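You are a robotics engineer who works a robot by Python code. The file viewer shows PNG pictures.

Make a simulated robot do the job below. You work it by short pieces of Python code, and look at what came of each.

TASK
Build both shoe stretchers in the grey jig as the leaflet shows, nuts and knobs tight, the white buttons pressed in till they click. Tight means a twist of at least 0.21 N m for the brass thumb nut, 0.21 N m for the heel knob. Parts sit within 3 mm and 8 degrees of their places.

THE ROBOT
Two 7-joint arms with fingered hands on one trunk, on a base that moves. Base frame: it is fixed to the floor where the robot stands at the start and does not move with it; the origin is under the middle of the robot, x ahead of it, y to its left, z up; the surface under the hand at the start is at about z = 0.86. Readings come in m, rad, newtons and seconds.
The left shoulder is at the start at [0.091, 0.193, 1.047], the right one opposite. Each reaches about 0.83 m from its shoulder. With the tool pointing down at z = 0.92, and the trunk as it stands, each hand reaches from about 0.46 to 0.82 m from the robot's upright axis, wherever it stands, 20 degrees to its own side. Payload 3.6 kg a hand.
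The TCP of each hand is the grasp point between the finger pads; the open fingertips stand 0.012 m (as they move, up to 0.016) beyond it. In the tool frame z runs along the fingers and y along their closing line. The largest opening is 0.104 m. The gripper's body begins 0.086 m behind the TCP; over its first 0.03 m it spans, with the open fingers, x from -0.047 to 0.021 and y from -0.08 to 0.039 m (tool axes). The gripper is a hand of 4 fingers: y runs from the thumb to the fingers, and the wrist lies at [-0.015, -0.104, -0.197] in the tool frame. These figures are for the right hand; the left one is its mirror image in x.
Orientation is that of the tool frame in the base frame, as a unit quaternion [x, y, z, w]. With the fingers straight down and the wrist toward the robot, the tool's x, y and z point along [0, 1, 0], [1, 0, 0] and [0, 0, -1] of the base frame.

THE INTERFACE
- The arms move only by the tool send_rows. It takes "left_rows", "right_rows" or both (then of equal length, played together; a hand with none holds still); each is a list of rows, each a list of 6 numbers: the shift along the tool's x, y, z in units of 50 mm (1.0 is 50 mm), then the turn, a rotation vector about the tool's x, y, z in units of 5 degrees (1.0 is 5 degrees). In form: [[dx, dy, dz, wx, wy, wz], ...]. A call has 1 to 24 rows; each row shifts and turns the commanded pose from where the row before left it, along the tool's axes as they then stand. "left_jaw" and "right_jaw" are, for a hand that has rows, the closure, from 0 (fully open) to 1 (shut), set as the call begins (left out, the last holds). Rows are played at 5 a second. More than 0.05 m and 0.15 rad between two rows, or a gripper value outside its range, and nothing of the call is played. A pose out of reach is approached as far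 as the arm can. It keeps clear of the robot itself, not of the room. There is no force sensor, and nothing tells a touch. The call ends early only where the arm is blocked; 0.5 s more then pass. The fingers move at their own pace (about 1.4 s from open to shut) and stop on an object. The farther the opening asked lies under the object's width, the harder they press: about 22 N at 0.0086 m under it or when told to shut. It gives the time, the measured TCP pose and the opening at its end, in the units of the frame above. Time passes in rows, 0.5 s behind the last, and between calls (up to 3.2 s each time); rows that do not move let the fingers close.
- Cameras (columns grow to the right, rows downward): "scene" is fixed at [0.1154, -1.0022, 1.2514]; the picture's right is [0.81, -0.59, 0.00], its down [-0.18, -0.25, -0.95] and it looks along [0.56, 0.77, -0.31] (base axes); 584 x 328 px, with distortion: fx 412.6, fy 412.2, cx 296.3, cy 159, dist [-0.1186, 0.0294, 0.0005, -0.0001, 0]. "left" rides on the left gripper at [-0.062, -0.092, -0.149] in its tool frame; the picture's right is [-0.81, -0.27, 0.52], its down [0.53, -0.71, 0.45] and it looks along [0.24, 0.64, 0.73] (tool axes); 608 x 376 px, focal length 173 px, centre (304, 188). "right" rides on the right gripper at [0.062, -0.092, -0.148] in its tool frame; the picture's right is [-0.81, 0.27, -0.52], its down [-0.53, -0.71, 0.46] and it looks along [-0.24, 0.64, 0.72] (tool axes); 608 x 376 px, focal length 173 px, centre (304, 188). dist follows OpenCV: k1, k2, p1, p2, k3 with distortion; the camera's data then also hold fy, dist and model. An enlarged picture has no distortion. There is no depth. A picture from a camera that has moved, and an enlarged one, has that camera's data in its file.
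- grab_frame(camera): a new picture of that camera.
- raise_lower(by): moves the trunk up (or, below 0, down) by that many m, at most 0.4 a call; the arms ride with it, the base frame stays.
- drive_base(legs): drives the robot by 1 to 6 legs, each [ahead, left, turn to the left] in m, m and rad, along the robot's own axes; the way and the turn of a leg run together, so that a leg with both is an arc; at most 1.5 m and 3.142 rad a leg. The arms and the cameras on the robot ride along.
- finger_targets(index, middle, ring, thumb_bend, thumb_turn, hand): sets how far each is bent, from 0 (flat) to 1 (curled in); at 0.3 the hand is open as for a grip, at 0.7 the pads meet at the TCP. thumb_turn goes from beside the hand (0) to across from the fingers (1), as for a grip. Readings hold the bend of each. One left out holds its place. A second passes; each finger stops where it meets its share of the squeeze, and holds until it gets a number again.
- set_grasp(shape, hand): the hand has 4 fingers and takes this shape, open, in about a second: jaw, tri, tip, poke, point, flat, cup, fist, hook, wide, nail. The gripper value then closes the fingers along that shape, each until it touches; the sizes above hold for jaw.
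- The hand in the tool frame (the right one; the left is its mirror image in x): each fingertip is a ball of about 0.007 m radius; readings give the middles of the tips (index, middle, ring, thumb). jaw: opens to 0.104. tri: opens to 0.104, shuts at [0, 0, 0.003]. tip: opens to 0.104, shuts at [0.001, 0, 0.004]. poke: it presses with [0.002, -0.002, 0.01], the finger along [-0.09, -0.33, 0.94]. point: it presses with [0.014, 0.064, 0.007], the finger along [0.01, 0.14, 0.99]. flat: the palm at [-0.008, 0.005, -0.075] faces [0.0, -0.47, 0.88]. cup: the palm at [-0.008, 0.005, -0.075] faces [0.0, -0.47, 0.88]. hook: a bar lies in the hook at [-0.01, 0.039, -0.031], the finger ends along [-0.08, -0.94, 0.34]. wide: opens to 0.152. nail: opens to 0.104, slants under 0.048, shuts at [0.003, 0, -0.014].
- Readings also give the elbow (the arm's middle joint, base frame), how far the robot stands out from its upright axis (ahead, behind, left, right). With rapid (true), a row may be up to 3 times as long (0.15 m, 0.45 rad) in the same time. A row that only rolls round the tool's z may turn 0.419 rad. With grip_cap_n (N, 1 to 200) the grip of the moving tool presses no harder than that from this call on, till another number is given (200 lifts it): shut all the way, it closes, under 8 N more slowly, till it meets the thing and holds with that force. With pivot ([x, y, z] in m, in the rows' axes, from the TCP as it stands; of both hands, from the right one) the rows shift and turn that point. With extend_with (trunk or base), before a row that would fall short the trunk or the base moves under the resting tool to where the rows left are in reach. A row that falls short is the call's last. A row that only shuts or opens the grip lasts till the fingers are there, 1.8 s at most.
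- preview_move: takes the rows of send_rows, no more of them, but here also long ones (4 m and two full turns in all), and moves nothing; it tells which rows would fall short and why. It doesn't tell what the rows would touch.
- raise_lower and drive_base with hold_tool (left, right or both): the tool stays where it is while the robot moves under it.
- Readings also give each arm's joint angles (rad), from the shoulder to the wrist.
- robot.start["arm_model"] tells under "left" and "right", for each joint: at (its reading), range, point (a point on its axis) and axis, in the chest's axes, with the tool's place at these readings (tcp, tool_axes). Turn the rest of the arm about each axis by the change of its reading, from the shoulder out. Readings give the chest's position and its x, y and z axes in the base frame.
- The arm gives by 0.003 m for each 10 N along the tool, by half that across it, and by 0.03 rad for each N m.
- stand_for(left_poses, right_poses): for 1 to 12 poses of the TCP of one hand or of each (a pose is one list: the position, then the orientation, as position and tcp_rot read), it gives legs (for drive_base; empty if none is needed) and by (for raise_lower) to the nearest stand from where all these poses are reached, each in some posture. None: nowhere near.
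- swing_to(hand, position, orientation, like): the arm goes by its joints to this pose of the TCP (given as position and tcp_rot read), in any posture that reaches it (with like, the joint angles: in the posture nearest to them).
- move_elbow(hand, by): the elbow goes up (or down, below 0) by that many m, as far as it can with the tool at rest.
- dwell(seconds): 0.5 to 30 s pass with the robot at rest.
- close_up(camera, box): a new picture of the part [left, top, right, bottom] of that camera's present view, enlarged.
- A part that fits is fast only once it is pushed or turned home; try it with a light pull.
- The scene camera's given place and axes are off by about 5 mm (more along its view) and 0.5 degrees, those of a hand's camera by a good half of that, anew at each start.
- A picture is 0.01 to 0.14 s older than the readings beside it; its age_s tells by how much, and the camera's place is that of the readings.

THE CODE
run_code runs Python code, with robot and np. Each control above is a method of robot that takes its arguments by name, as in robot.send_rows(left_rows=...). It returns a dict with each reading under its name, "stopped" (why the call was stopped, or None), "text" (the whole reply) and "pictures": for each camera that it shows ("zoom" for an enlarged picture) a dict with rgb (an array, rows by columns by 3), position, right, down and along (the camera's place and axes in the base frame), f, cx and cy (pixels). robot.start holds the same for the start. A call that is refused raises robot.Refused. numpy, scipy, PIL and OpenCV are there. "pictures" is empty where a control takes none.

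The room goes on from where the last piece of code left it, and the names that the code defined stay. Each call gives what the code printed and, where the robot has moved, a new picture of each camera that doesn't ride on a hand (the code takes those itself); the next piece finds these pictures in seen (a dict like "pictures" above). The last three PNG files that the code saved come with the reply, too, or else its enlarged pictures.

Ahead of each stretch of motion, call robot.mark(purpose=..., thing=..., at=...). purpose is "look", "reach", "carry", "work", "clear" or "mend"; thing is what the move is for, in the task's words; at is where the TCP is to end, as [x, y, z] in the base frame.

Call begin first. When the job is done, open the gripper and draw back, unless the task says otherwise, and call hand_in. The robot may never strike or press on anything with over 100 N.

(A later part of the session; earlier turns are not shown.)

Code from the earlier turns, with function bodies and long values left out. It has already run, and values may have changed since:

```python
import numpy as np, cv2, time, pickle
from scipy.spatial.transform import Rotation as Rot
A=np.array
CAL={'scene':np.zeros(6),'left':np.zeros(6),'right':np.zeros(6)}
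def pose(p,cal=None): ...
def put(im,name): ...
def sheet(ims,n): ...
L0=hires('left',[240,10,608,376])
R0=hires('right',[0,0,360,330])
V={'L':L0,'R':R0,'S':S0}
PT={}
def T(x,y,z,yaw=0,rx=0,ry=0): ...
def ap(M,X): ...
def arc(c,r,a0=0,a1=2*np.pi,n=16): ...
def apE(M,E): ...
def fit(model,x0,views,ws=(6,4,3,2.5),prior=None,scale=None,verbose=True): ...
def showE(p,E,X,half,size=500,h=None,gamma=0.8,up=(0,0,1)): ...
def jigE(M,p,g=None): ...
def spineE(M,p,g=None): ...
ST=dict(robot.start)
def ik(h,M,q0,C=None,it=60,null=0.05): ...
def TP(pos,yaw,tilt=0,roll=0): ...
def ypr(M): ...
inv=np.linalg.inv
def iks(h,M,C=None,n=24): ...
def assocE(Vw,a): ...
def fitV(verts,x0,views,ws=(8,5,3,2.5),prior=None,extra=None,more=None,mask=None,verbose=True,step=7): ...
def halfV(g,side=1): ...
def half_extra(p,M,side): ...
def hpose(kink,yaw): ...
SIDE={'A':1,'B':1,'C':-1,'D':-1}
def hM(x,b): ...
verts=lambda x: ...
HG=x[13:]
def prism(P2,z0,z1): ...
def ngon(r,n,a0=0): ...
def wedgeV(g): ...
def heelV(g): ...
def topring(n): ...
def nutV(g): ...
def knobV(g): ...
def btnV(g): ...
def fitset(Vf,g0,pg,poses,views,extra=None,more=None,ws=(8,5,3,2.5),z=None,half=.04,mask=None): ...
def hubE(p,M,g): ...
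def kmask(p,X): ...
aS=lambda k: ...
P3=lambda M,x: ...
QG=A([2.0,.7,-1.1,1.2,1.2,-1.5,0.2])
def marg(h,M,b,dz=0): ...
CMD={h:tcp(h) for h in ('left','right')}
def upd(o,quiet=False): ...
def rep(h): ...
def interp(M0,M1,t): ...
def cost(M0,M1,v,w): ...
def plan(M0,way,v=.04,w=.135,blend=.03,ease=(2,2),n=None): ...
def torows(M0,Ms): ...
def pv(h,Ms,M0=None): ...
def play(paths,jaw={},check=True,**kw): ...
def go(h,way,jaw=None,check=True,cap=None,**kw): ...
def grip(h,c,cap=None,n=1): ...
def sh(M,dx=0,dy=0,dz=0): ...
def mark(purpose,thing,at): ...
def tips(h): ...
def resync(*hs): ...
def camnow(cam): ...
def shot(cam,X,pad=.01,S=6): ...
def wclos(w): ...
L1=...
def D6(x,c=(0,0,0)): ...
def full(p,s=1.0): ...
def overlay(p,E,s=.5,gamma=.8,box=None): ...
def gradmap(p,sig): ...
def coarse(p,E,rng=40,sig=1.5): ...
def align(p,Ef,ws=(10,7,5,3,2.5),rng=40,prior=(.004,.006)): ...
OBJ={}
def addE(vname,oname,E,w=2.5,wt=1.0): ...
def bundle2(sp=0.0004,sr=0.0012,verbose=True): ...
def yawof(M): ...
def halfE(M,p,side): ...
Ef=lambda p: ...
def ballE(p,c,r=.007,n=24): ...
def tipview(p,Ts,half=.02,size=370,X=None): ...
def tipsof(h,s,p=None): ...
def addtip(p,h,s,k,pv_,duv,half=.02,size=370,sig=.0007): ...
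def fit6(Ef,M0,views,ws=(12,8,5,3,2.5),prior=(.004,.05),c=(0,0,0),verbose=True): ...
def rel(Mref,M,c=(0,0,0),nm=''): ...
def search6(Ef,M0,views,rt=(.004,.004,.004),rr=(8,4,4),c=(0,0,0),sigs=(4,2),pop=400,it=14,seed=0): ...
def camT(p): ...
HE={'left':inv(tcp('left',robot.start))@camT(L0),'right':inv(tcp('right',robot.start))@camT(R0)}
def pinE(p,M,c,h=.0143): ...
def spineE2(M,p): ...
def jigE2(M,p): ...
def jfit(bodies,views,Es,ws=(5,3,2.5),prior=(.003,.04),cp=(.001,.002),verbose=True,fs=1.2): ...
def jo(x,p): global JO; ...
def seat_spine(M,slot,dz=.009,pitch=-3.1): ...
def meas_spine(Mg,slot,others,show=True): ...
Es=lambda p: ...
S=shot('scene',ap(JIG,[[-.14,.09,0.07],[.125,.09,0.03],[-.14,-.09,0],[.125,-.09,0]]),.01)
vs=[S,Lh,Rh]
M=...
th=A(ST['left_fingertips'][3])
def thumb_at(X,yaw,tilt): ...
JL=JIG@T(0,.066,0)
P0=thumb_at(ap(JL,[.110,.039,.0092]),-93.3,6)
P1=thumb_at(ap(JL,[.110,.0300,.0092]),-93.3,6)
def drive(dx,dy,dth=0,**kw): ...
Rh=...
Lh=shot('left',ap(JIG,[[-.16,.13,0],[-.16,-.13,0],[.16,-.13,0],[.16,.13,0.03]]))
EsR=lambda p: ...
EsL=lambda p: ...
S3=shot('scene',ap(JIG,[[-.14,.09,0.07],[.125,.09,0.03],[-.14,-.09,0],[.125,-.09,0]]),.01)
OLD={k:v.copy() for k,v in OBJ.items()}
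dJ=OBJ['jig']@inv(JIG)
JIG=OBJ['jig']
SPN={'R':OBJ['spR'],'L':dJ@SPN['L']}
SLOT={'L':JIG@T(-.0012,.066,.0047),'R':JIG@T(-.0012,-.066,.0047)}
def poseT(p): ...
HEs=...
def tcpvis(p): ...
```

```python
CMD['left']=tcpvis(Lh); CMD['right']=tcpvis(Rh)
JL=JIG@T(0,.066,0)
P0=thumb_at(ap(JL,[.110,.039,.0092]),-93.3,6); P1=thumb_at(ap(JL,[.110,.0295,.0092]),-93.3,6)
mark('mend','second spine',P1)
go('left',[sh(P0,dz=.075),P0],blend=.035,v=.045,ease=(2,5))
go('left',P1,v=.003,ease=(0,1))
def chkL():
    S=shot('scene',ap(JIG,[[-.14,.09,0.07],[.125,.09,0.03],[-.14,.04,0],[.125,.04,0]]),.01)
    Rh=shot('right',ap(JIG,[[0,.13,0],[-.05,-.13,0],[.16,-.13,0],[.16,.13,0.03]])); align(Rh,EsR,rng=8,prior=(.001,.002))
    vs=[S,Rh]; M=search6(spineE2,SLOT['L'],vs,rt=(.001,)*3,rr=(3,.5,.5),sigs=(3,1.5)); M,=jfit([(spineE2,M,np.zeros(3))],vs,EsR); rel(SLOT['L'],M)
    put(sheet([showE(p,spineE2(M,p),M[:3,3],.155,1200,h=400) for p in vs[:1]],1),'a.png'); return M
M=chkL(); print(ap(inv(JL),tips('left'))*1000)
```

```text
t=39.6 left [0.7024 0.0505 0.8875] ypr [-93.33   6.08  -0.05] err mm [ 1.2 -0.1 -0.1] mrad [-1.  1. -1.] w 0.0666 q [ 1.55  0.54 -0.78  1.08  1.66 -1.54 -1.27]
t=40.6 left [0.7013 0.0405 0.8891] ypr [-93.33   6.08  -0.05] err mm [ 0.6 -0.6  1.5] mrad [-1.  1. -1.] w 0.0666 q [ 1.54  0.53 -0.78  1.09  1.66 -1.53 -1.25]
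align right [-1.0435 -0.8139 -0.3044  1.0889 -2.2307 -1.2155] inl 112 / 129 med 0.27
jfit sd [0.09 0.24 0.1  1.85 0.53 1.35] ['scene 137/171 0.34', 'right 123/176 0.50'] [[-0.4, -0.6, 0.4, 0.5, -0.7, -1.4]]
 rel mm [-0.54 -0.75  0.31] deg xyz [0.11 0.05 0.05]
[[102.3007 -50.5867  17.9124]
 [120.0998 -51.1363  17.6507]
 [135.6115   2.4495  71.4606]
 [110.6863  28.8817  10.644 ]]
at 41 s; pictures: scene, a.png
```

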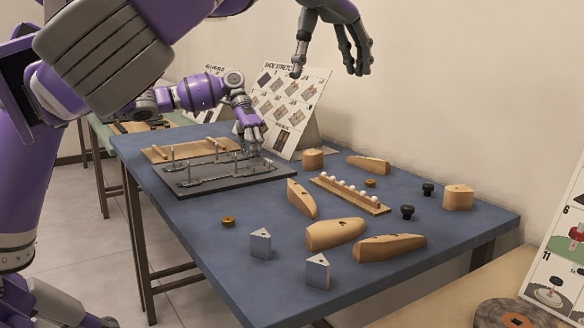

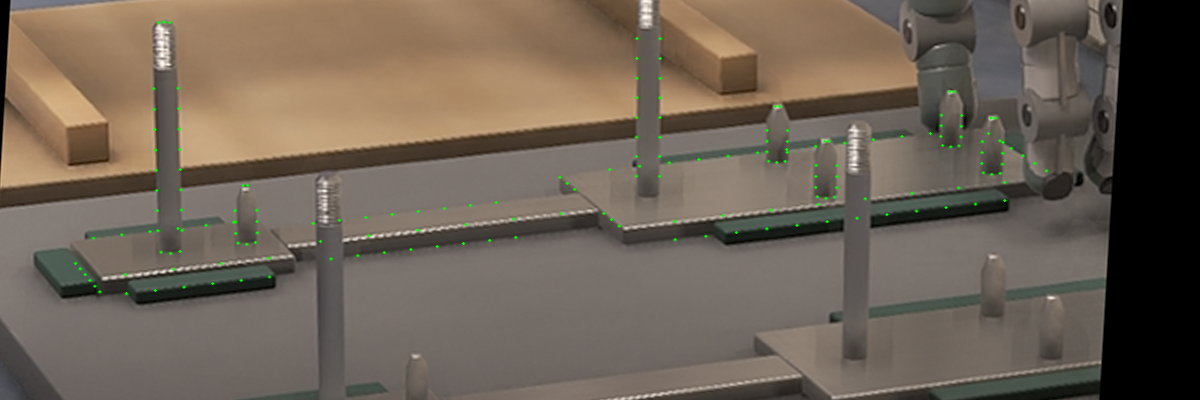

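```python
PARK=TP([.56,.31,1.02],-25)
mark('clear','second spine',PARK)
go('left',[sh(CMD['left'],dy=.004,dz=.004),sh(CMD['left'],dy=.008,dz=.085),PARK],blend=[.003,.035],v=.045,ease=(3,3))
HA=OBJ['hA']; GA=TP(ap(HA,[.067,.0205,.0265]),yawof(HA))
GA=TP(ap(HA,[.067,.0205,.0265]),yawof(HA)+90)
pre=sh(GA,dz=.11)
q,e,m,ps=ik('right',pre,QG,None,200); print(q,e,m,ps[3])
mark('reach','left toe half',GA)
upd(robot.set_grasp(shape='tri',hand='right'))
o=upd(robot.swing_to(hand='right',position=list(pre[:3,3]),orientation=list(Rot.from_matrix(pre[:3,:3]).as_quat()),like=[float(a) for a in q]))
CMD['right']=pre.copy(); rep('right'); print(ST['right_fingertips'],ST['right_elbow'],ST['chest position'])
Rh=shot('right',np.concatenate([ap(HA,[[0,0,0],[.15,0,0]]),ap(JIG,[[0,-.05,0],[.16,-.13,0]]),tips('right')]))
EsR=lambda p:np.concatenate([jigE2(JIG,p),spineE(SPN['R'],p)]+[halfE(OBJ['h'+k],p,SIDE[k]) for k in 'A'])
align(Rh,EsR,rng=20,prior=(.001,.002)); rel(CMD['right'],tcpvis(Rh))
put(overlay(Rh,np.concatenate([EsR(Rh)]+[ballE(Rh,c) for c in ap(tcpvis(Rh),ST['right_fingertips'])[[0,1,3]]]),.6),'a.png')
```

```text
t=43.9 left [0.5587 0.3105 1.0207] ypr [-25.07   0.25  -0.03] err mm [-1.3  0.5  0.7] mrad [-2. -4. -1.] w 0.0666 q [ 1.14  1.78 -0.6   1.91  1.91 -0.93 -0.28]
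[ 1.9905  1.0188 -1.3639  2.1163  0.9958 -1.495   1.2314] 4.3642480138148614e-05 0.3969631197542749 [ 0.3801 -0.5429  1.1519]
t=47.8 right [ 0.642  -0.3031  0.9956] ypr [-9.17  0.07  0.09] err mm [-0.3  1.6 -0.6] mrad [ 1. -2. -2.] w 0.1022 q [ 1.93  1.01 -1.3   2.11  0.98 -1.52  1.22]
[[0.0085, 0.0577, 0.0027], [-0.0087, 0.0591, 0.0045], [-0.0252, -0.0068, -0.0558], [0.0011, -0.0599, 0.002]] [0.3816, -0.5412, 1.1433] [0.1743, -0.0993, 1.1712]
align right [ 0.7157  1.7704  0.3404 -2.6228  0.9464 -3.0371] inl 260 / 275 med 0.17
 rel mm [-0.04  1.04  0.21] deg xyz [-0.04 -0.19  0.24]
at 48 s; pictures: scene, a.png
```

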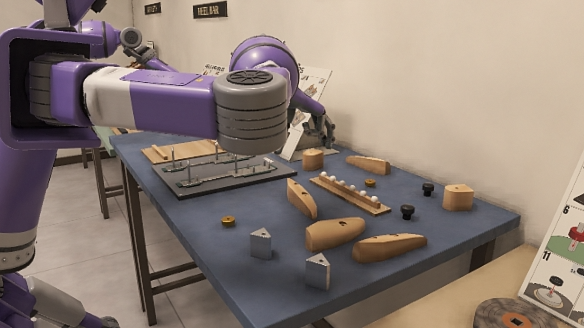

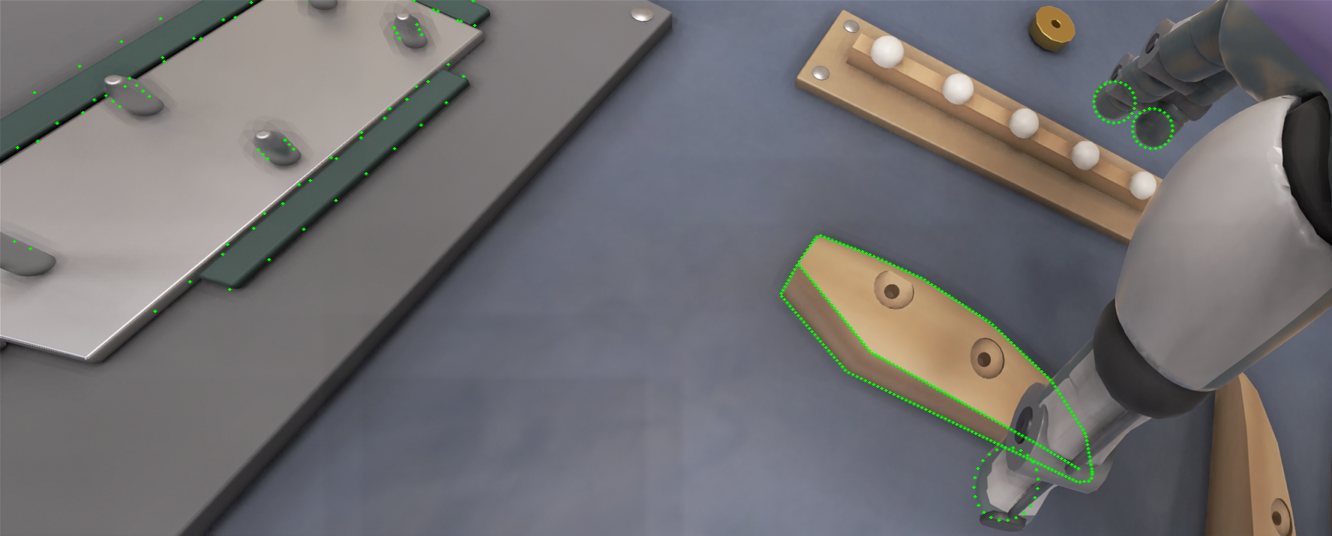

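```python
RA=Rh
def holesE(M,g,side=1):
    o=[apE(M,arc([g[3],side*g[4],g[5]],g[6],n=14))]
    if side>0: o.append(apE(M,arc([g[0],g[1],g[2]],g[6],n=14)))
    return np.concatenate(o)
HH=fit(lambda x,p:holesE(HA,x),[.035,.0254,.0325,.0817,.0205,.027,.003],[RA,L0,R0,V['R2']],ws=(5,3,2.5))
go('right',GA,jaw=wclos(.062),v=.03,ease=(2,4))
print(ap(inv(HA),tips('right'))*1000)
grip('right',1.0)
print(ap(inv(HA),tips('right'))*1000,ST['right_bend'])
mark('carry','left toe half',ap(SLOT['L'],[.067,.0215,.0265]))
go('right',sh(GA,dz=.025),v=.012,ease=(1,1))
Rh=shot('right',np.concatenate([ap(HA,[[0,0,0],[.15,0,0]]),ap(JIG,[[0,-.05,0],[.16,-.13,0]]),tips('right')]))
Es=lambda p:np.concatenate([jigE2(JIG,p),spineE(SPN['R'],p)])
align(Rh,Es,rng=20,prior=(.001,.002))
S=shot('scene',ap(HA,[[0,0,0.06],[.15,0,0]]),.03)
hE=lambda side:(lambda M,p:np.concatenate([halfE(M,p,side),holesE(M,HH,side)]))
vs=[S,Rh]; M=search6(hE(1),sh(HA,dz=.025),vs,rt=(.002,)*3,rr=(4,3,2),c=(.067,.02,.02),sigs=(4,1.5)); M,=jfit([(hE(1),M,A([.067,.02,.02]))],vs,Es); rel(HA,M,(.067,.02,.02))
put(sheet([showE(p,hE(1)(M,p),ap(M,[.07,.02,.02]),.1,750,h=500) for p in vs],2),'a.png')
```

```text
fit [0.035  0.025  0.0326 0.0821 0.02   0.0265 0.0028] sd(e-3) [0.03 0.05 0.09 0.04 0.05 0.09 0.02] med px 0.12 n [28, 28, 28, 28]
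t=49.7 right [ 0.6438 -0.3056  0.8858] ypr [-9.17  0.07  0.09] err mm [ 1.5 -0.9 -0.4] mrad [ 1. -2. -2.] w 0.0611 q [ 1.72  1.01 -1.42  2.08  0.72 -1.33  1.31]
[[ 58.2481  59.9066  22.1594]
 [ 75.4494  60.3703  22.3338]
 [ 92.9455  15.1563  81.8486]
 [ 67.0887 -16.1119  21.9471]]
t=51.4 right [ 0.6417 -0.3058  0.8871] ypr [-9.17  0.07  0.09] err mm [-0.6 -1.1  0.9] mrad [ 1. -2. -2.] w 0.033 q [ 1.72  1.01 -1.42  2.08  0.72 -1.33  1.31]
[[59.1418 41.5634 23.4376]
 [77.1417 40.7243 24.5092]
 [93.5741 12.9127 83.9481]
 [68.1436 -6.0568 24.362 ]] [0.59, 0.6, 0.96, 0.55, 1.0]
t=52.7 right [ 0.6426 -0.3047  0.911 ] ypr [-9.17  0.07  0.09] err mm [ 0.3 -0.  -0.2] mrad [ 1. -2. -2.] w 0.0164 q [ 1.76  1.02 -1.38  2.1   0.78 -1.38  1.29]
align right [  0.5801   9.6973   0.2972 -40.6066   0.3094  -5.6175] inl 22 / 22 med 0.15
jfit sd [0.17 0.17 0.15 1.49 1.8  1.34] ['scene 23/38 0.77', 'right 84/156 0.88'] [[-0.4, -0.8, 0.4, -1.8, 1.5, -0.9]]
 rel mm [ 0.32 -1.89 15.08] deg xyz [-4.57  4.15  6.98]
at 53 s; pictures: scene, a.png
```

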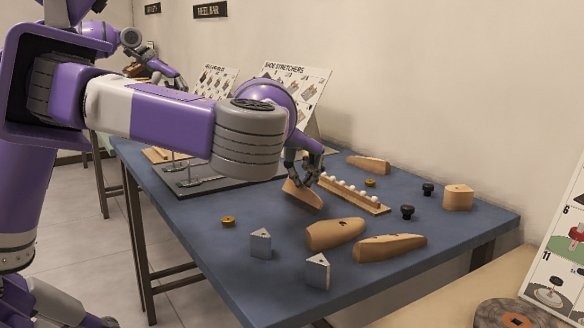

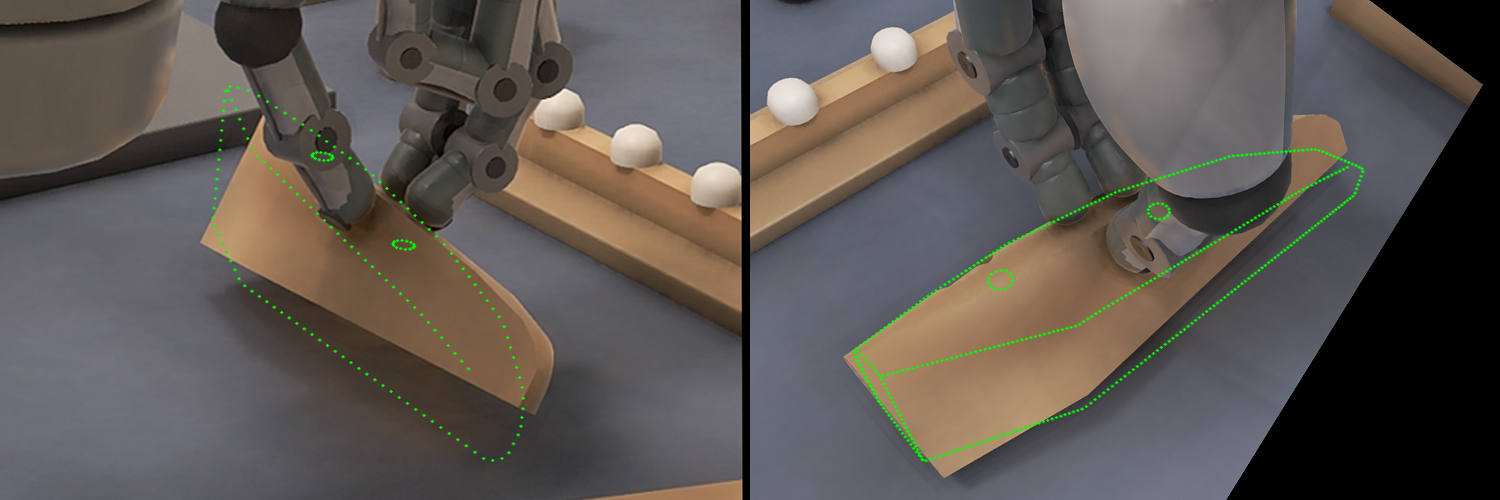

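```python
Rh['dT']=np.zeros(6)
def hE(side):
    def f(M,p):
        P=ap(inv(M),pose(p)[0]); E=[halfE(M,p,side)]
        if P[2]>.8*np.linalg.norm(P[:2]-[.06,0]): E.append(holesE(M,HH,side))
        return np.concatenate(E)
    return f
c=A([.067,.02,.02])
M=sh(HA,dz=.012)@D6([0,-.003,0,np.radians(-35),0,0],c)
for k in range(2):
    M=search6(hE(1),M,vs,rt=(.003,.005,.005),rr=(8,3,3),c=c,sigs=(7,3,1.5)); rel(HA,M,c)
M,=jfit([(hE(1),M,c)],vs,Es); rel(HA,M,c)
print('lowest',(ap(M,halfV(HG))[:,2].min()-HA[2,3])*1000, ap(inv(M),ap(tcpvis(Rh),ST['right_fingertips']))*1000,ST['right_fingertips'],ST['right_bend'])
put(sheet([showE(p,np.concatenate([hE(1)(M,p)]+[ballE(p,t) for t in ap(tcpvis(Rh),ST['right_fingertips'])[[0,1,3]]]),ap(M,[.07,.02,.02]),.08,750,h=600) for p in vs],2),'a.png')
```

```text
rel mm [-3.3   7.18  8.29] deg xyz [-34.23  -2.92  10.59]
 rel mm [-2.92  7.27  8.11] deg xyz [-34.44  -2.81  10.7 ]
jfit sd [0.14 0.15 0.03 1.18 0.45 0.65] ['scene 105/119 0.13', 'right 245/275 0.15'] [[-1.4, -0.5, 1.6, -2.3, -0.5, -4.9]]
 rel mm [-1.38  5.97  9.69] deg xyz [-34.01  -2.88  10.33]
lowest 0.9126391694757041 [[ 65.0257  14.0862  40.2411]
 [ 81.1326  10.3338  38.4251]
 [ 92.9311 -41.0922  82.27  ]
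 [ 67.4684  -6.9167  28.989 ]] [[0.0074, 0.012, 0.0024], [-0.0092, 0.011, 0.0019], [-0.0246, -0.0042, -0.0632], [0.0005, -0.0108, -0.0001]] [0.68, 0.69, 1.0, 0.64, 1.0]
at 53 s; pictures: a.png
```

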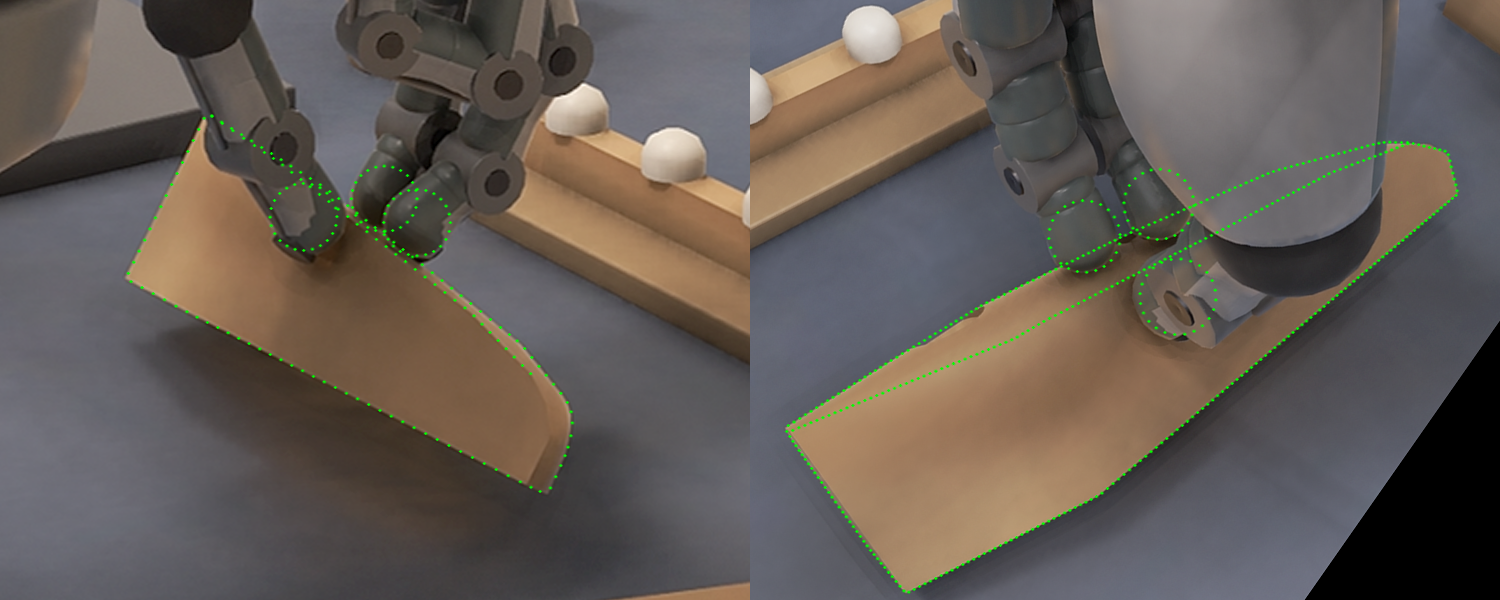

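```python
Vw=ap(M,halfV(HG)); low=Vw[Vw[:,2].argmin()]; ax=M[:3,0].copy(); ax[2]=0; ax/=np.linalg.norm(ax)
pin=ap(M,[.07,.003,.034]); way=[]
for a in (7,14,20,25,28):
    d=ap(D6(np.r_[0,0,0,ax*np.radians(a)],low),pin)-pin; way.append(sh(CMD['right'],*d))
print(d*1000)
mark('mend','left toe half',way[-1])
play({'right':way})
grip('right',wclos(.066),n=1)
def meas_half(M0,side,Es,pts,rt=(.003,.003,.002),rr=(2,2,3),left=False,scene=True,sigs=(6,3,1.5),name='a.png'):
    c=A([.067,.02*side,.02]); box=ap(M0,[[0,0,0],[.15,0,0],[0,.04*side,.04],[.12,.04*side,0]])
    Rh=shot('right',np.concatenate([box,pts])); Rh['dT']=np.zeros(6); vs=[Rh]
    if scene: vs.append(shot('scene',box,.015))
    if left:
        Lh=shot('left',np.concatenate([box,ap(JIG,[[-.1,.1,0],[.13,.1,0],[.13,-.1,0],[0,-.1,0]])])); align(Lh,Es,rng=12,prior=(.001,.002)); vs.append(Lh)
    M=search6(hE(side),M0,vs,rt=rt,rr=rr,c=c,sigs=sigs); M,=jfit([(hE(side),M,c)],vs,Es)
    put(sheet([showE(p,np.concatenate([hE(side)(M,p),Es(p)]),ap(M,[.07,.02*side,.02]),.1,740,h=480) for p in vs],2),name)
    return M,vs
M,vs=meas_half(HA@D6([0,.004,0,0,0,np.radians(8)],c),1,Es,ap(JIG,[[0.05,-.09,0],[.16,-.13,0]]),rt=(.004,.005,.001),rr=(2,1,5)); rel(HA,M,c)
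print(ap(inv(M),ap(tcpvis(vs[0]),ST['right_fingertips']))*1000)
```

```text
[-21.8628  -0.576  -12.0515]
t=54.2 right [ 0.6238 -0.3053  0.9055] ypr [-9.41  0.77  0.55] err mm [ 3.3 -0.   6.3] mrad [  7. -15.  -6.] w 0.0051 q [ 1.73  1.06 -1.39  2.18  0.74 -1.38  1.33]
t=55.5 right [ 0.6206 -0.3061  0.8994] ypr [-9.24  0.07  0.09] err mm [ 0.1 -0.8  0.2] mrad [ 1. -2. -3.] w 0.0655 q [ 1.72  1.05 -1.39  2.18  0.73 -1.38  1.33]
jfit sd [0.12 0.17 0.11 0.83 0.57 0.58] ['right 309/328 0.22', 'scene 124/151 0.24'] [[-0.9, 0.6, 0.1, -1.5, 0.7, -3.6]]
 rel mm [-6.36  2.92 -0.21] deg xyz [ 0.02 -0.13 23.64]
[[ 77.7741  35.3662  35.8244]
 [ 92.1362  27.7961  34.2016]
 [ 88.1709 -21.8332  94.9948]
 [ 52.8419 -42.8398  35.1405]]
at 56 s; pictures: scene, a.png
```

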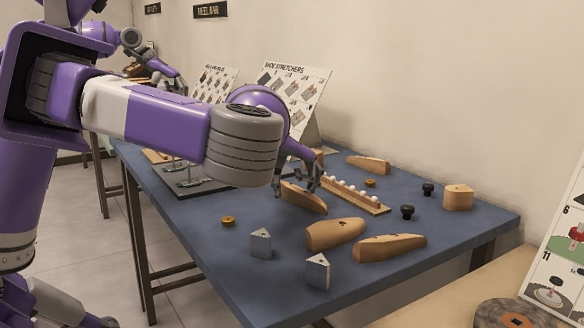

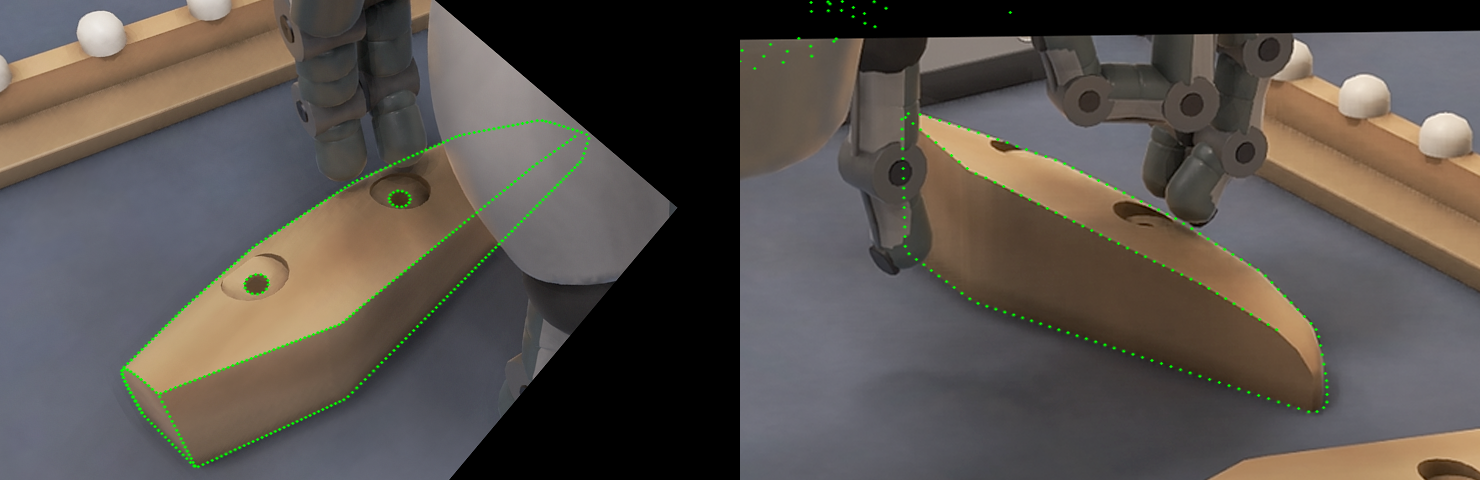

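```python
HA=T(*M[:3,3],np.radians(yawof(M))); HA[2,3]=OBJ['hA'][2,3]
GA=TP(ap(HA,[.071,.0205,.0155]),yawof(HA)+90)
mark('mend','left toe half',GA)
go('right',[sh(CMD['right'],dz=.006),sh(GA,dz=.031),GA],blend=[.003,.007],v=.015,w=.1,ease=(1,2))
print(ap(inv(HA),tips('right'))*1000)
grip('right',1.0,cap=10)
print(ap(inv(HA),tips('right'))*1000,ST['right_bend'])
mark('carry','left toe half',ap(SLOT['L'],[.071,.0215,.0155]))
go('right',sh(GA,dz=.015),v=.008,ease=(1,1))
M,vs=meas_half(sh(HA,dz=.015),1,Es,ap(JIG,[[0.05,-.09,0],[.16,-.13,0]]),rt=(.002,.002,.002),rr=(4,2,2)); rel(HA,M,c)
print(ap(inv(M),ap(tcpvis(vs[0]),ST['right_fingertips']))*1000)
```

```text
t=57.6 right [ 0.6473 -0.3021  0.8756] ypr [14.7 -0.   0. ] err mm [0.1 0.5 0.4] mrad [0. 0. 2.] w 0.0655 q [ 1.71  1.08 -1.43  2.    0.89 -1.    0.82]
[[ 62.7773  61.6646  13.0959]
 [ 78.9794  60.5958  11.4959]
 [ 95.4697  13.6274  72.2959]
 [ 69.8349 -20.3219  12.4959]]
t=59.3 right [ 0.6472 -0.302   0.8754] ypr [14.7 -0.   0. ] err mm [-0.   0.6  0.2] mrad [0. 0. 2.] w 0.0363 q [ 1.71  1.08 -1.43  2.    0.89 -1.    0.82]
[[61.8865 45.3915 11.9959]
 [78.1899 43.6229 12.1959]
 [95.3477 13.5558 72.0959]
 [70.1883 -7.5926 12.7959]] [0.56, 0.58, 0.96, 0.55, 1.0]
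t=60.4 right [ 0.6466 -0.301   0.8906] ypr [14.7 -0.   0. ] err mm [-0.6  1.6  0.4] mrad [0. 0. 2.] w 0.0344 q [ 1.74  1.09 -1.41  2.02  0.92 -1.02  0.8 ]
jfit sd [0.14 0.19 0.11 0.75 0.51 0.57] ['right 312/331 0.14', 'scene 134/147 0.21'] [[-0.8, -0.2, -0.6, 0.3, 0.2, 0.2]]
 rel mm [-1.31  1.26 14.22] deg xyz [-0.51 -0.85 -0.12]
[[62.6231 44.9628 11.5545]
 [80.91   44.0834 10.09  ]
 [98.3568 13.9651 79.0871]
 [72.0327 -5.6876 11.8723]]
at 60 s; pictures: scene, a.png
```

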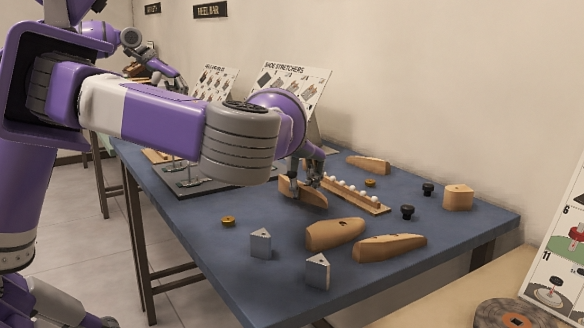

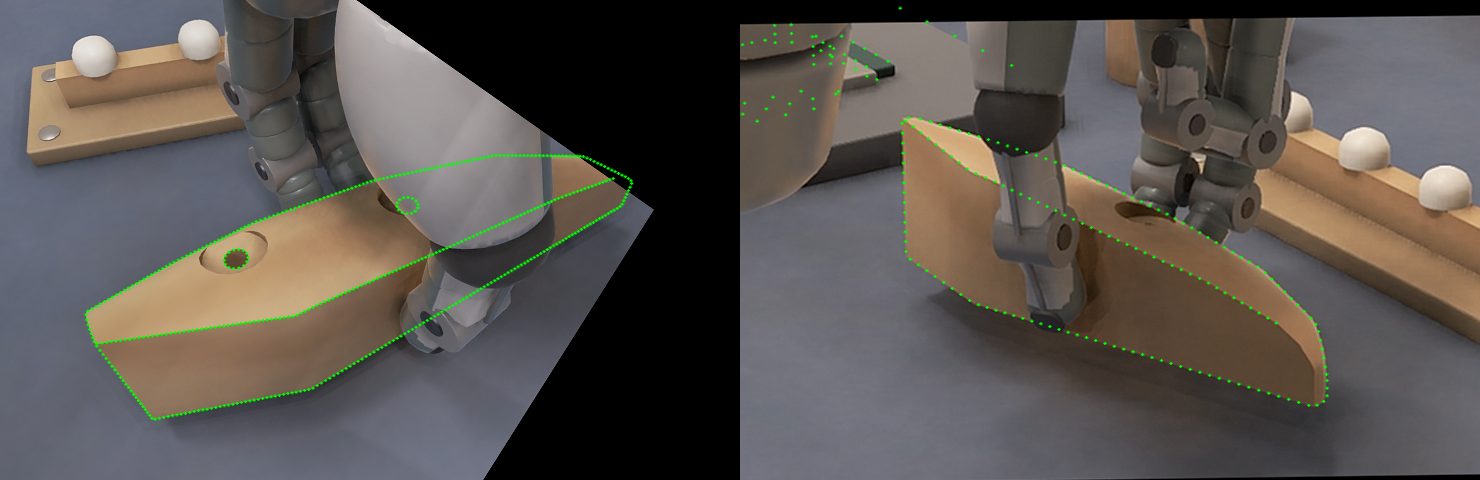

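```python
SPN['L']=T(*SLOT['L'][:3,3],np.radians(yawof(SLOT['L'])))@T(-.0005,-.0007,0,.0009)
def seatH(k,side): return SPN[k]@T(-.0006,.0008*side,0)
INH=inv(CMD['right'])@M
Mt=sh(seatH('L',1),dz=.020); G=Mt@inv(INH)
mark('carry','left toe half',sh(G,dz=-.02))
u=sh(CMD['right']); u[2,3]=.975; g2=G.copy(); g2[2,3]=.975
go('right',[u,g2,G],v=.04,w=.12,blend=[.04,.02],ease=(3,5))
JP=ap(JIG,[[-.1,.1,0],[.13,.1,0],[.13,-.1,0],[-.1,-.1,0]])
def meas_place(Mt,side,k,others=lambda p:[],rt=(.002,.002,.002),rr=(3,2,2),left=True,right=True):
    c=A([.067,.02*side,.02]); box=ap(Mt,[[0,0,0],[.15,0,0],[0,.04*side,.04],[.12,.04*side,0]]); o='R' if k=='L' else 'L'
    Es=lambda p:np.concatenate([jigE2(JIG,p),spineE2(SPN[o],p)]+others(p))
    vs=[shot('scene',np.concatenate([box,ap(SPN[k],[[-.13,0,0],[-.115,0,.06]])]),.012)]
    for h,on in (('left',left),('right',right)):
        if on:
            p=shot(h,np.concatenate([box,JP])); align(p,Es,rng=12,prior=(.001,.002)); vs.append(p)
    M=search6(hE(side),Mt,vs,rt=rt,rr=rr,c=c,sigs=(5,3,1.5))
    M,Sp=jfit([(hE(side),M,c),(spineE2,SPN[k],np.zeros(3),(A([.001,.001,.0001]),A([.001,.0005,.005])))],vs,Es)
    rel(SPN[k],Sp,nm='spine'); SPN[k]=Sp; rel(seatH(k,side),M,(.081,.014*side,0),nm='half')
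    print('holes',(ap(inv(seatH(k,side))@M,[[.057,.0157*side,0],[.106,.012*side,0]])-[[.057,.0157*side,0],[.106,.012*side,0]]).round(4)*1000)
    put(sheet([showE(p,np.concatenate([hE(side)(M,p),spineE2(Sp,p)]),ap(M,[.06,.01*side,.01]),.105,740,h=480) for p in vs],2),'a.png')
    return M,vs
M,vs=meas_place(Mt,1,'L')
```

```text
t=64.3 right [0.6627 0.0738 0.9122] ypr [87.02  0.43  0.93] err mm [ 1.   0.9 -0.6] mrad [-1.  1.  2.] w 0.0344 q [ 1.85 -0.   -1.36  1.04  1.63 -1.08 -0.58]
align left [-1.0415  1.5259  0.0319  0.3592 -0.2038  0.4127] inl 187 / 230 med 0.39
align right [-1.8949 -1.3939 -0.2028  1.0503 -8.9157 -2.3671] inl 41 / 48 med 0.34
jfit sd [0.03 0.03 0.03 0.69 0.37 0.28] ['scene 265/335 0.33', 'left 385/512 0.39', 'right 359/439 0.23'] [[-0.4, 2.1, 0.4, 0.1, 1.2, -0.4], [-0.8, -1.7, 0.5, 1.1, -3.1, -1.5]]
spine rel mm [0.41 0.75 0.14] deg xyz [ 0.07 -0.04 -0.35]
half rel mm [ 1.26 -1.75 21.72] deg xyz [-0.24 -0.5   1.27]
holes [[ 1.2 -2.3 21.5]
 [ 1.3 -1.2 22. ]]
at 64 s; pictures: scene, a.png
```

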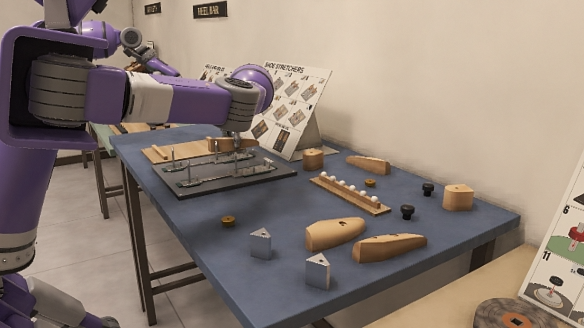

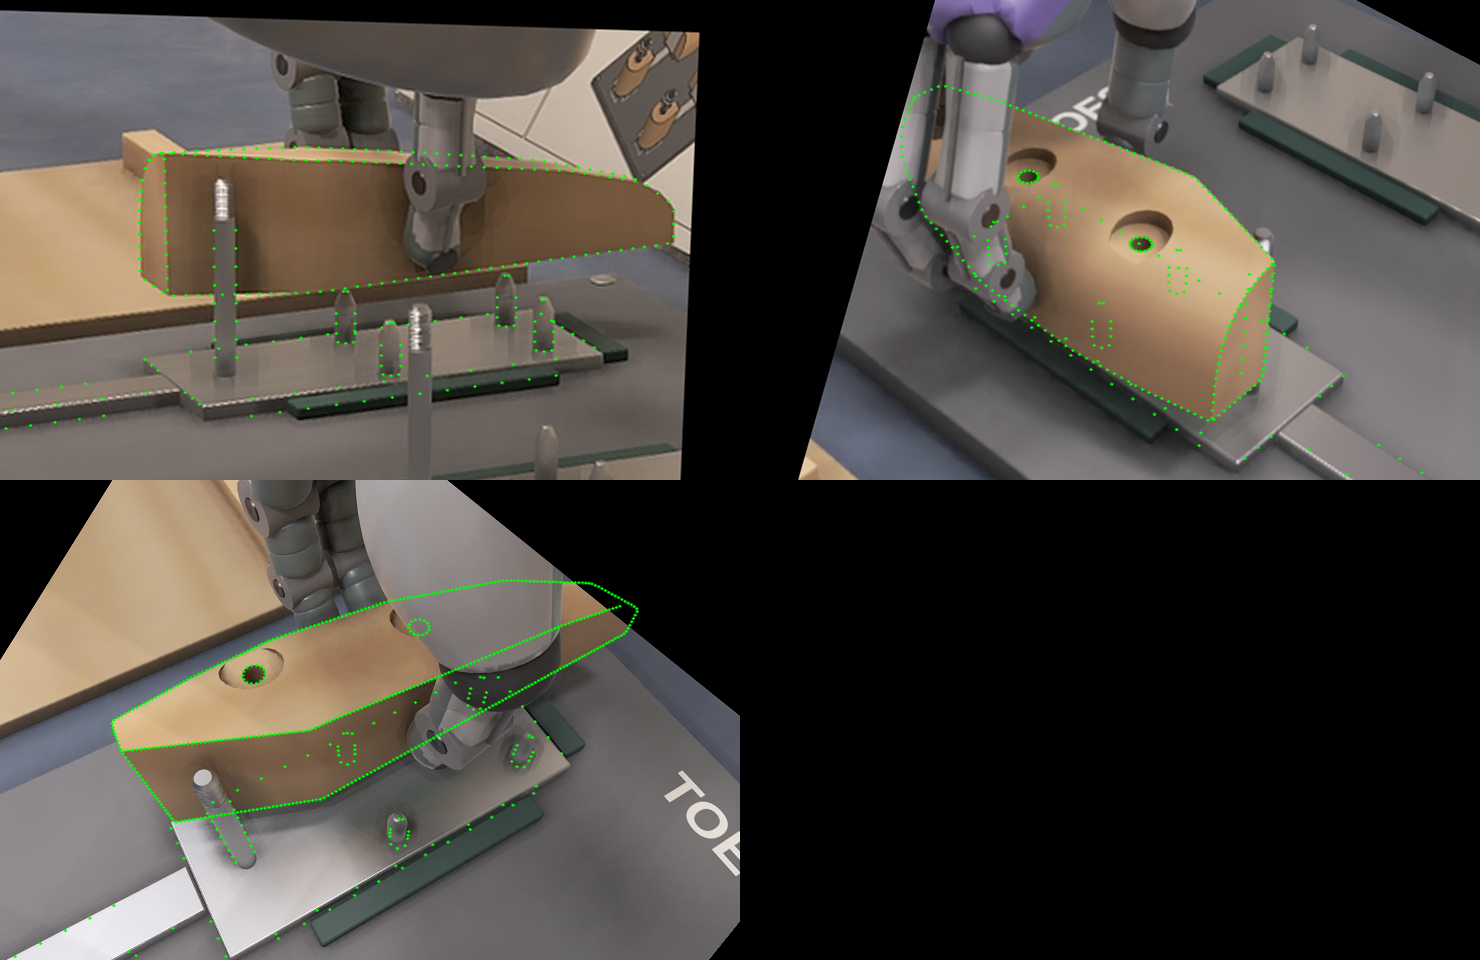

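```python
def corr(M,Mt,h='right'): return Mt@inv(M)@CMD[h]
Mt=sh(seatH('L',1),dz=.006); G=corr(M,Mt)
mark('carry','left toe half',sh(G,dz=-.006))
go('right',[sh(G,dz=.012),G],v=.003,w=.012,blend=.001,ease=(0,1))
M,vs=meas_place(Mt,1,'L',rt=(.001,)*3,rr=(1.5,1,1))
```

```text
t=65.9 right [0.6618 0.0755 0.8978] ypr [85.87  0.64  1.28] err mm [1.  0.6 0.6] mrad [-2. -1.  4.] w 0.0347 q [ 1.82 -0.   -1.36  1.04  1.61 -1.05 -0.57]
align left [-1.1825  1.505  -0.4139 -0.3067 -0.2204  0.6972] inl 173 / 216 med 0.38
align right [-1.9533 -0.8218 -0.5603  3.3556 -0.553  -0.3296] inl 39 / 41 med 0.19
jfit sd [0.02 0.03 0.03 0.65 0.36 0.27] ['scene 252/321 0.30', 'left 370/489 0.41', 'right 390/461 0.21'] [[-0.5, 1.7, 0.5, 0.8, 1.1, -0.4], [-1.5, -0.6, -0.7, 2.2, 1.5, -0.2]]
spine rel mm [ 0.04 -0.36 -0.12] deg xyz [ 0.02 -0.03 -0.09]
half rel mm [-0.53 -0.06  5.21] deg xyz [-0.15 -1.32 -0.03]
holes [[-0.5 -0.1  4.7]
 [-0.5 -0.1  5.8]]
at 66 s; pictures: scene, a.png
```

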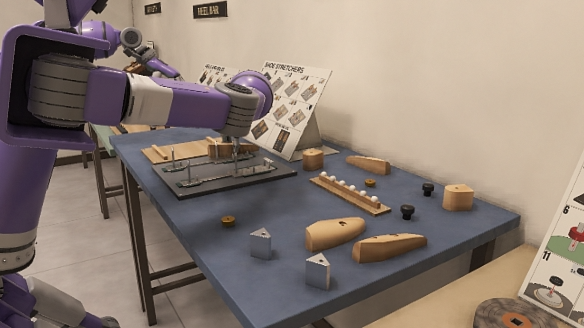

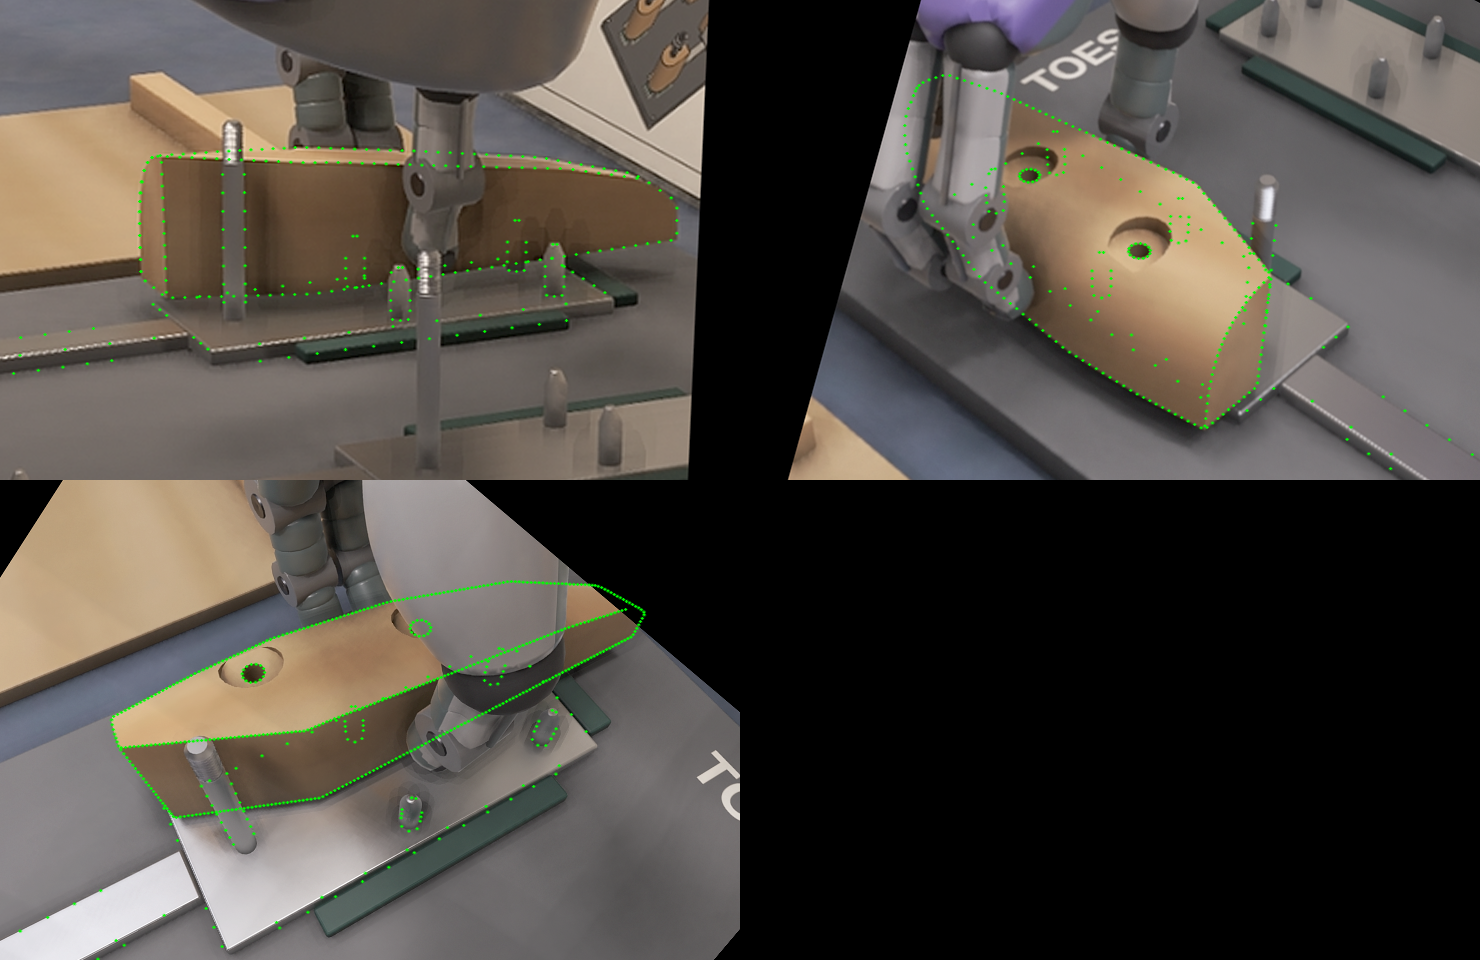

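```python
Mt=seatH('L',1)
G=sh(CMD['right'],dz=-.0072)
mark('work','left toe half',G)
go('right',G,v=.003,ease=(0,1))
M,vs=meas_place(Mt,1,'L',rt=(.001,)*3,rr=(1.5,1,1)); print(ap(inv(M),ap(tcpvis(vs[-1]),ST['right_fingertips']))*1000)
```

```text
t=66.8 right [0.6618 0.0754 0.8921] ypr [85.86  0.87  1.29] err mm [1.  0.5 2.1] mrad [ 2. -1.  4.] w 0.0347 q [ 1.81 -0.01 -1.36  1.03  1.6  -1.05 -0.58]
align left [-1.0102  1.0024  0.6913  1.9187 -0.1609  0.1607] inl 177 / 222 med 0.35
align right [-1.7865 -2.0005 -0.2051 -2.7767 -2.1646 -0.9413] inl 29 / 35 med 0.25
jfit sd [0.02 0.03 0.03 0.71 0.35 0.27] ['scene 246/312 0.27', 'left 386/513 0.42', 'right 385/455 0.23'] [[-0.5, 1.5, 0.7, 1.0, 1.1, -0.4], [-1.3, -3.1, -0.5, 1.3, -0.1, -0.5]]
spine rel mm [-0.   -0.03  0.05] deg xyz [0.01 0.   0.01]
half rel mm [-0.81 -0.04 -0.08] deg xyz [-0.11  0.04  0.12]
holes [[-0.8 -0.1 -0.1]
 [-0.8  0.  -0.1]]
[[63.6924 44.9708 11.6361]
 [79.7727 42.9267 11.3605]
 [97.438  15.8802 80.1474]
 [71.5492 -5.1072 11.6143]]
at 67 s; pictures: scene, a.png
```

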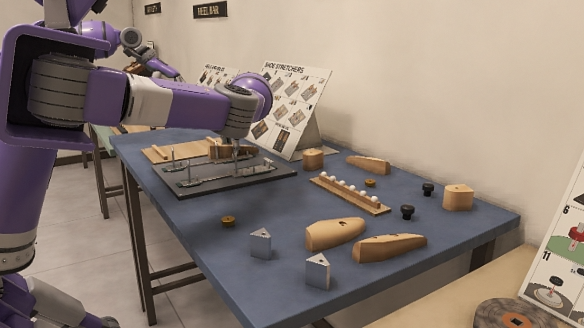

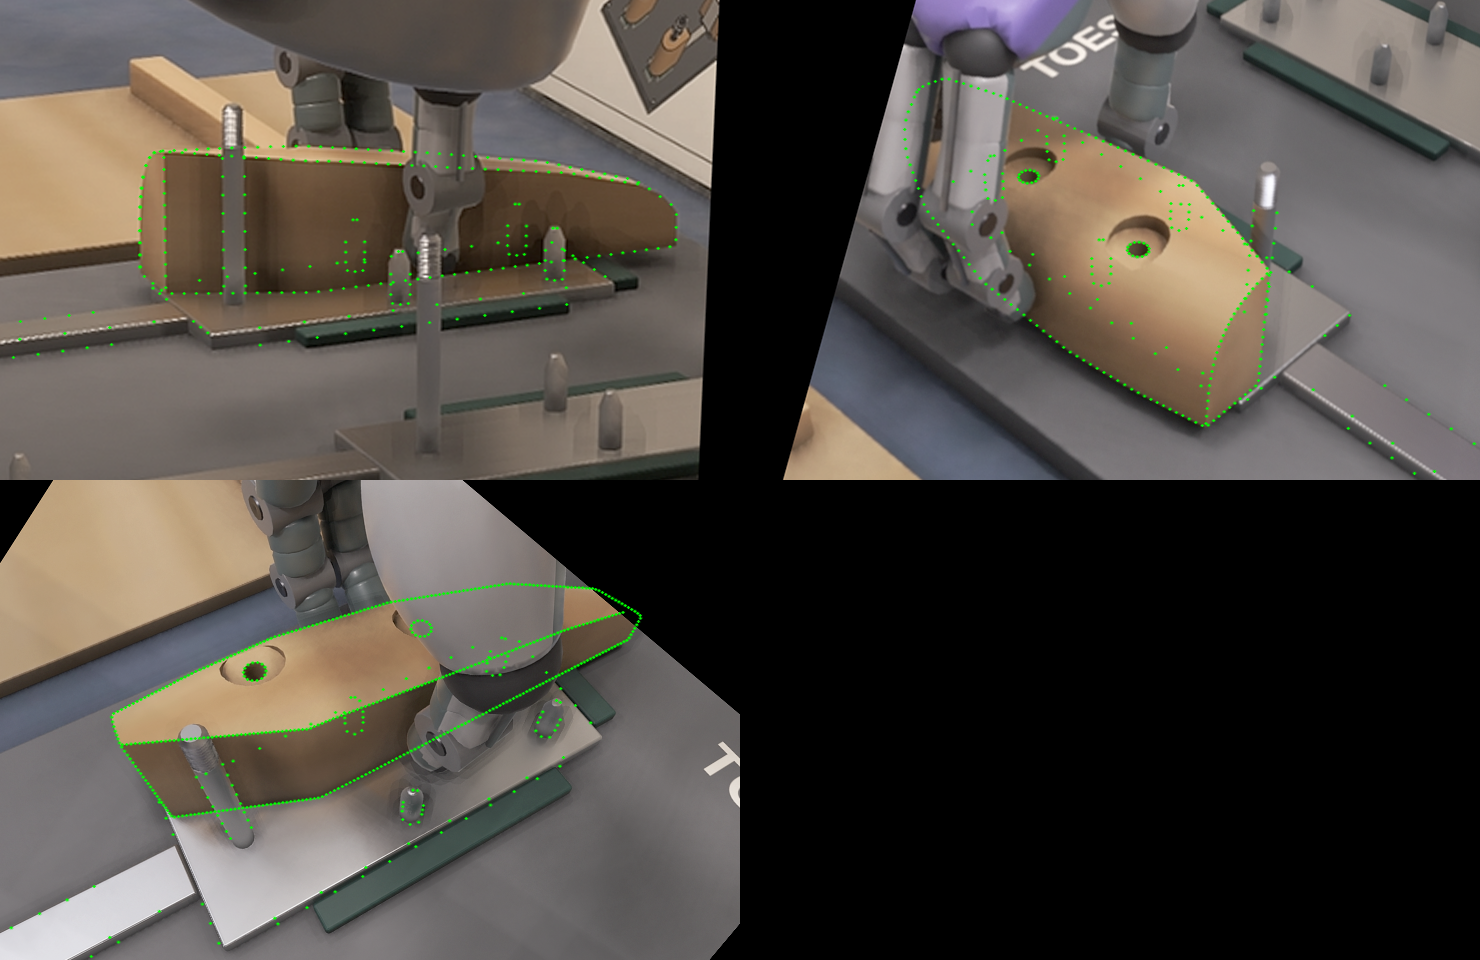

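```python
Mseat=M.copy(); Sp0=SPN['L'].copy(); Gd=CMD['right'].copy()
mark('work','left toe half',sh(Gd,dz=.005))
go('right',sh(Gd,dz=.0048),v=.003,ease=(0,1))
box=ap(Mseat,[[0,0,0],[.15,0,0],[0,.04,.04],[.12,.04,0]])
S=shot('scene',np.concatenate([box,ap(Sp0,[[-.13,0,0],[-.115,0,.06]])]),.012)
Rh=shot('right',np.concatenate([box,JP])); Es=lambda p:np.concatenate([jigE2(JIG,p),spineE2(SPN['R'],p)]); align(Rh,Es,rng=12,prior=(.001,.002))
v2=[S,Rh]
M=search6(hE(1),sh(Mseat,dz=.002),v2,rt=(.001,.001,.002),rr=(1,1,1),c=c,sigs=(3,1.5)); Sp=search6(spineE2,Sp0,v2,rt=(.0005,.0005,.0015),rr=(1,1,.3),sigs=(3,1.5))
M,Sp=jfit([(hE(1),M,c),(spineE2,Sp,np.zeros(3))],v2,Es); rel(Mseat,M,c,'half'); rel(Sp0,Sp,(.07,0,0),'spine')
put(sheet([showE(p,None,ap(Mseat,[.03,0,0]),.13,1300,h=450) for p in (vs[0],S)],1),'a.png')
```

```text
t=67.8 right [0.6605 0.0753 0.8943] ypr [85.87  0.64  1.28] err mm [-0.3  0.4 -0.5] mrad [-2. -1.  4.] w 0.0337 q [ 1.82 -0.01 -1.36  1.03  1.6  -1.05 -0.57]
align right [-0.8181 -1.4569  0.2071  3.2829 -0.272   0.941 ] inl 33 / 40 med 0.16
jfit sd [0.03 0.03 0.03 0.75 0.49 0.34] ['scene 246/317 0.24', 'right 376/459 0.22'] [[-0.5, -1.1, 0.2, 1.1, 1.5, 1.2]]
half rel mm [-0.39 -0.25  1.93] deg xyz [ 1.28 -1.02  1.1 ]
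spine rel mm [-0.31 -0.06 -0.2 ] deg xyz [-0.3   0.09  0.22]
at 68 s; pictures: scene, a.png
```

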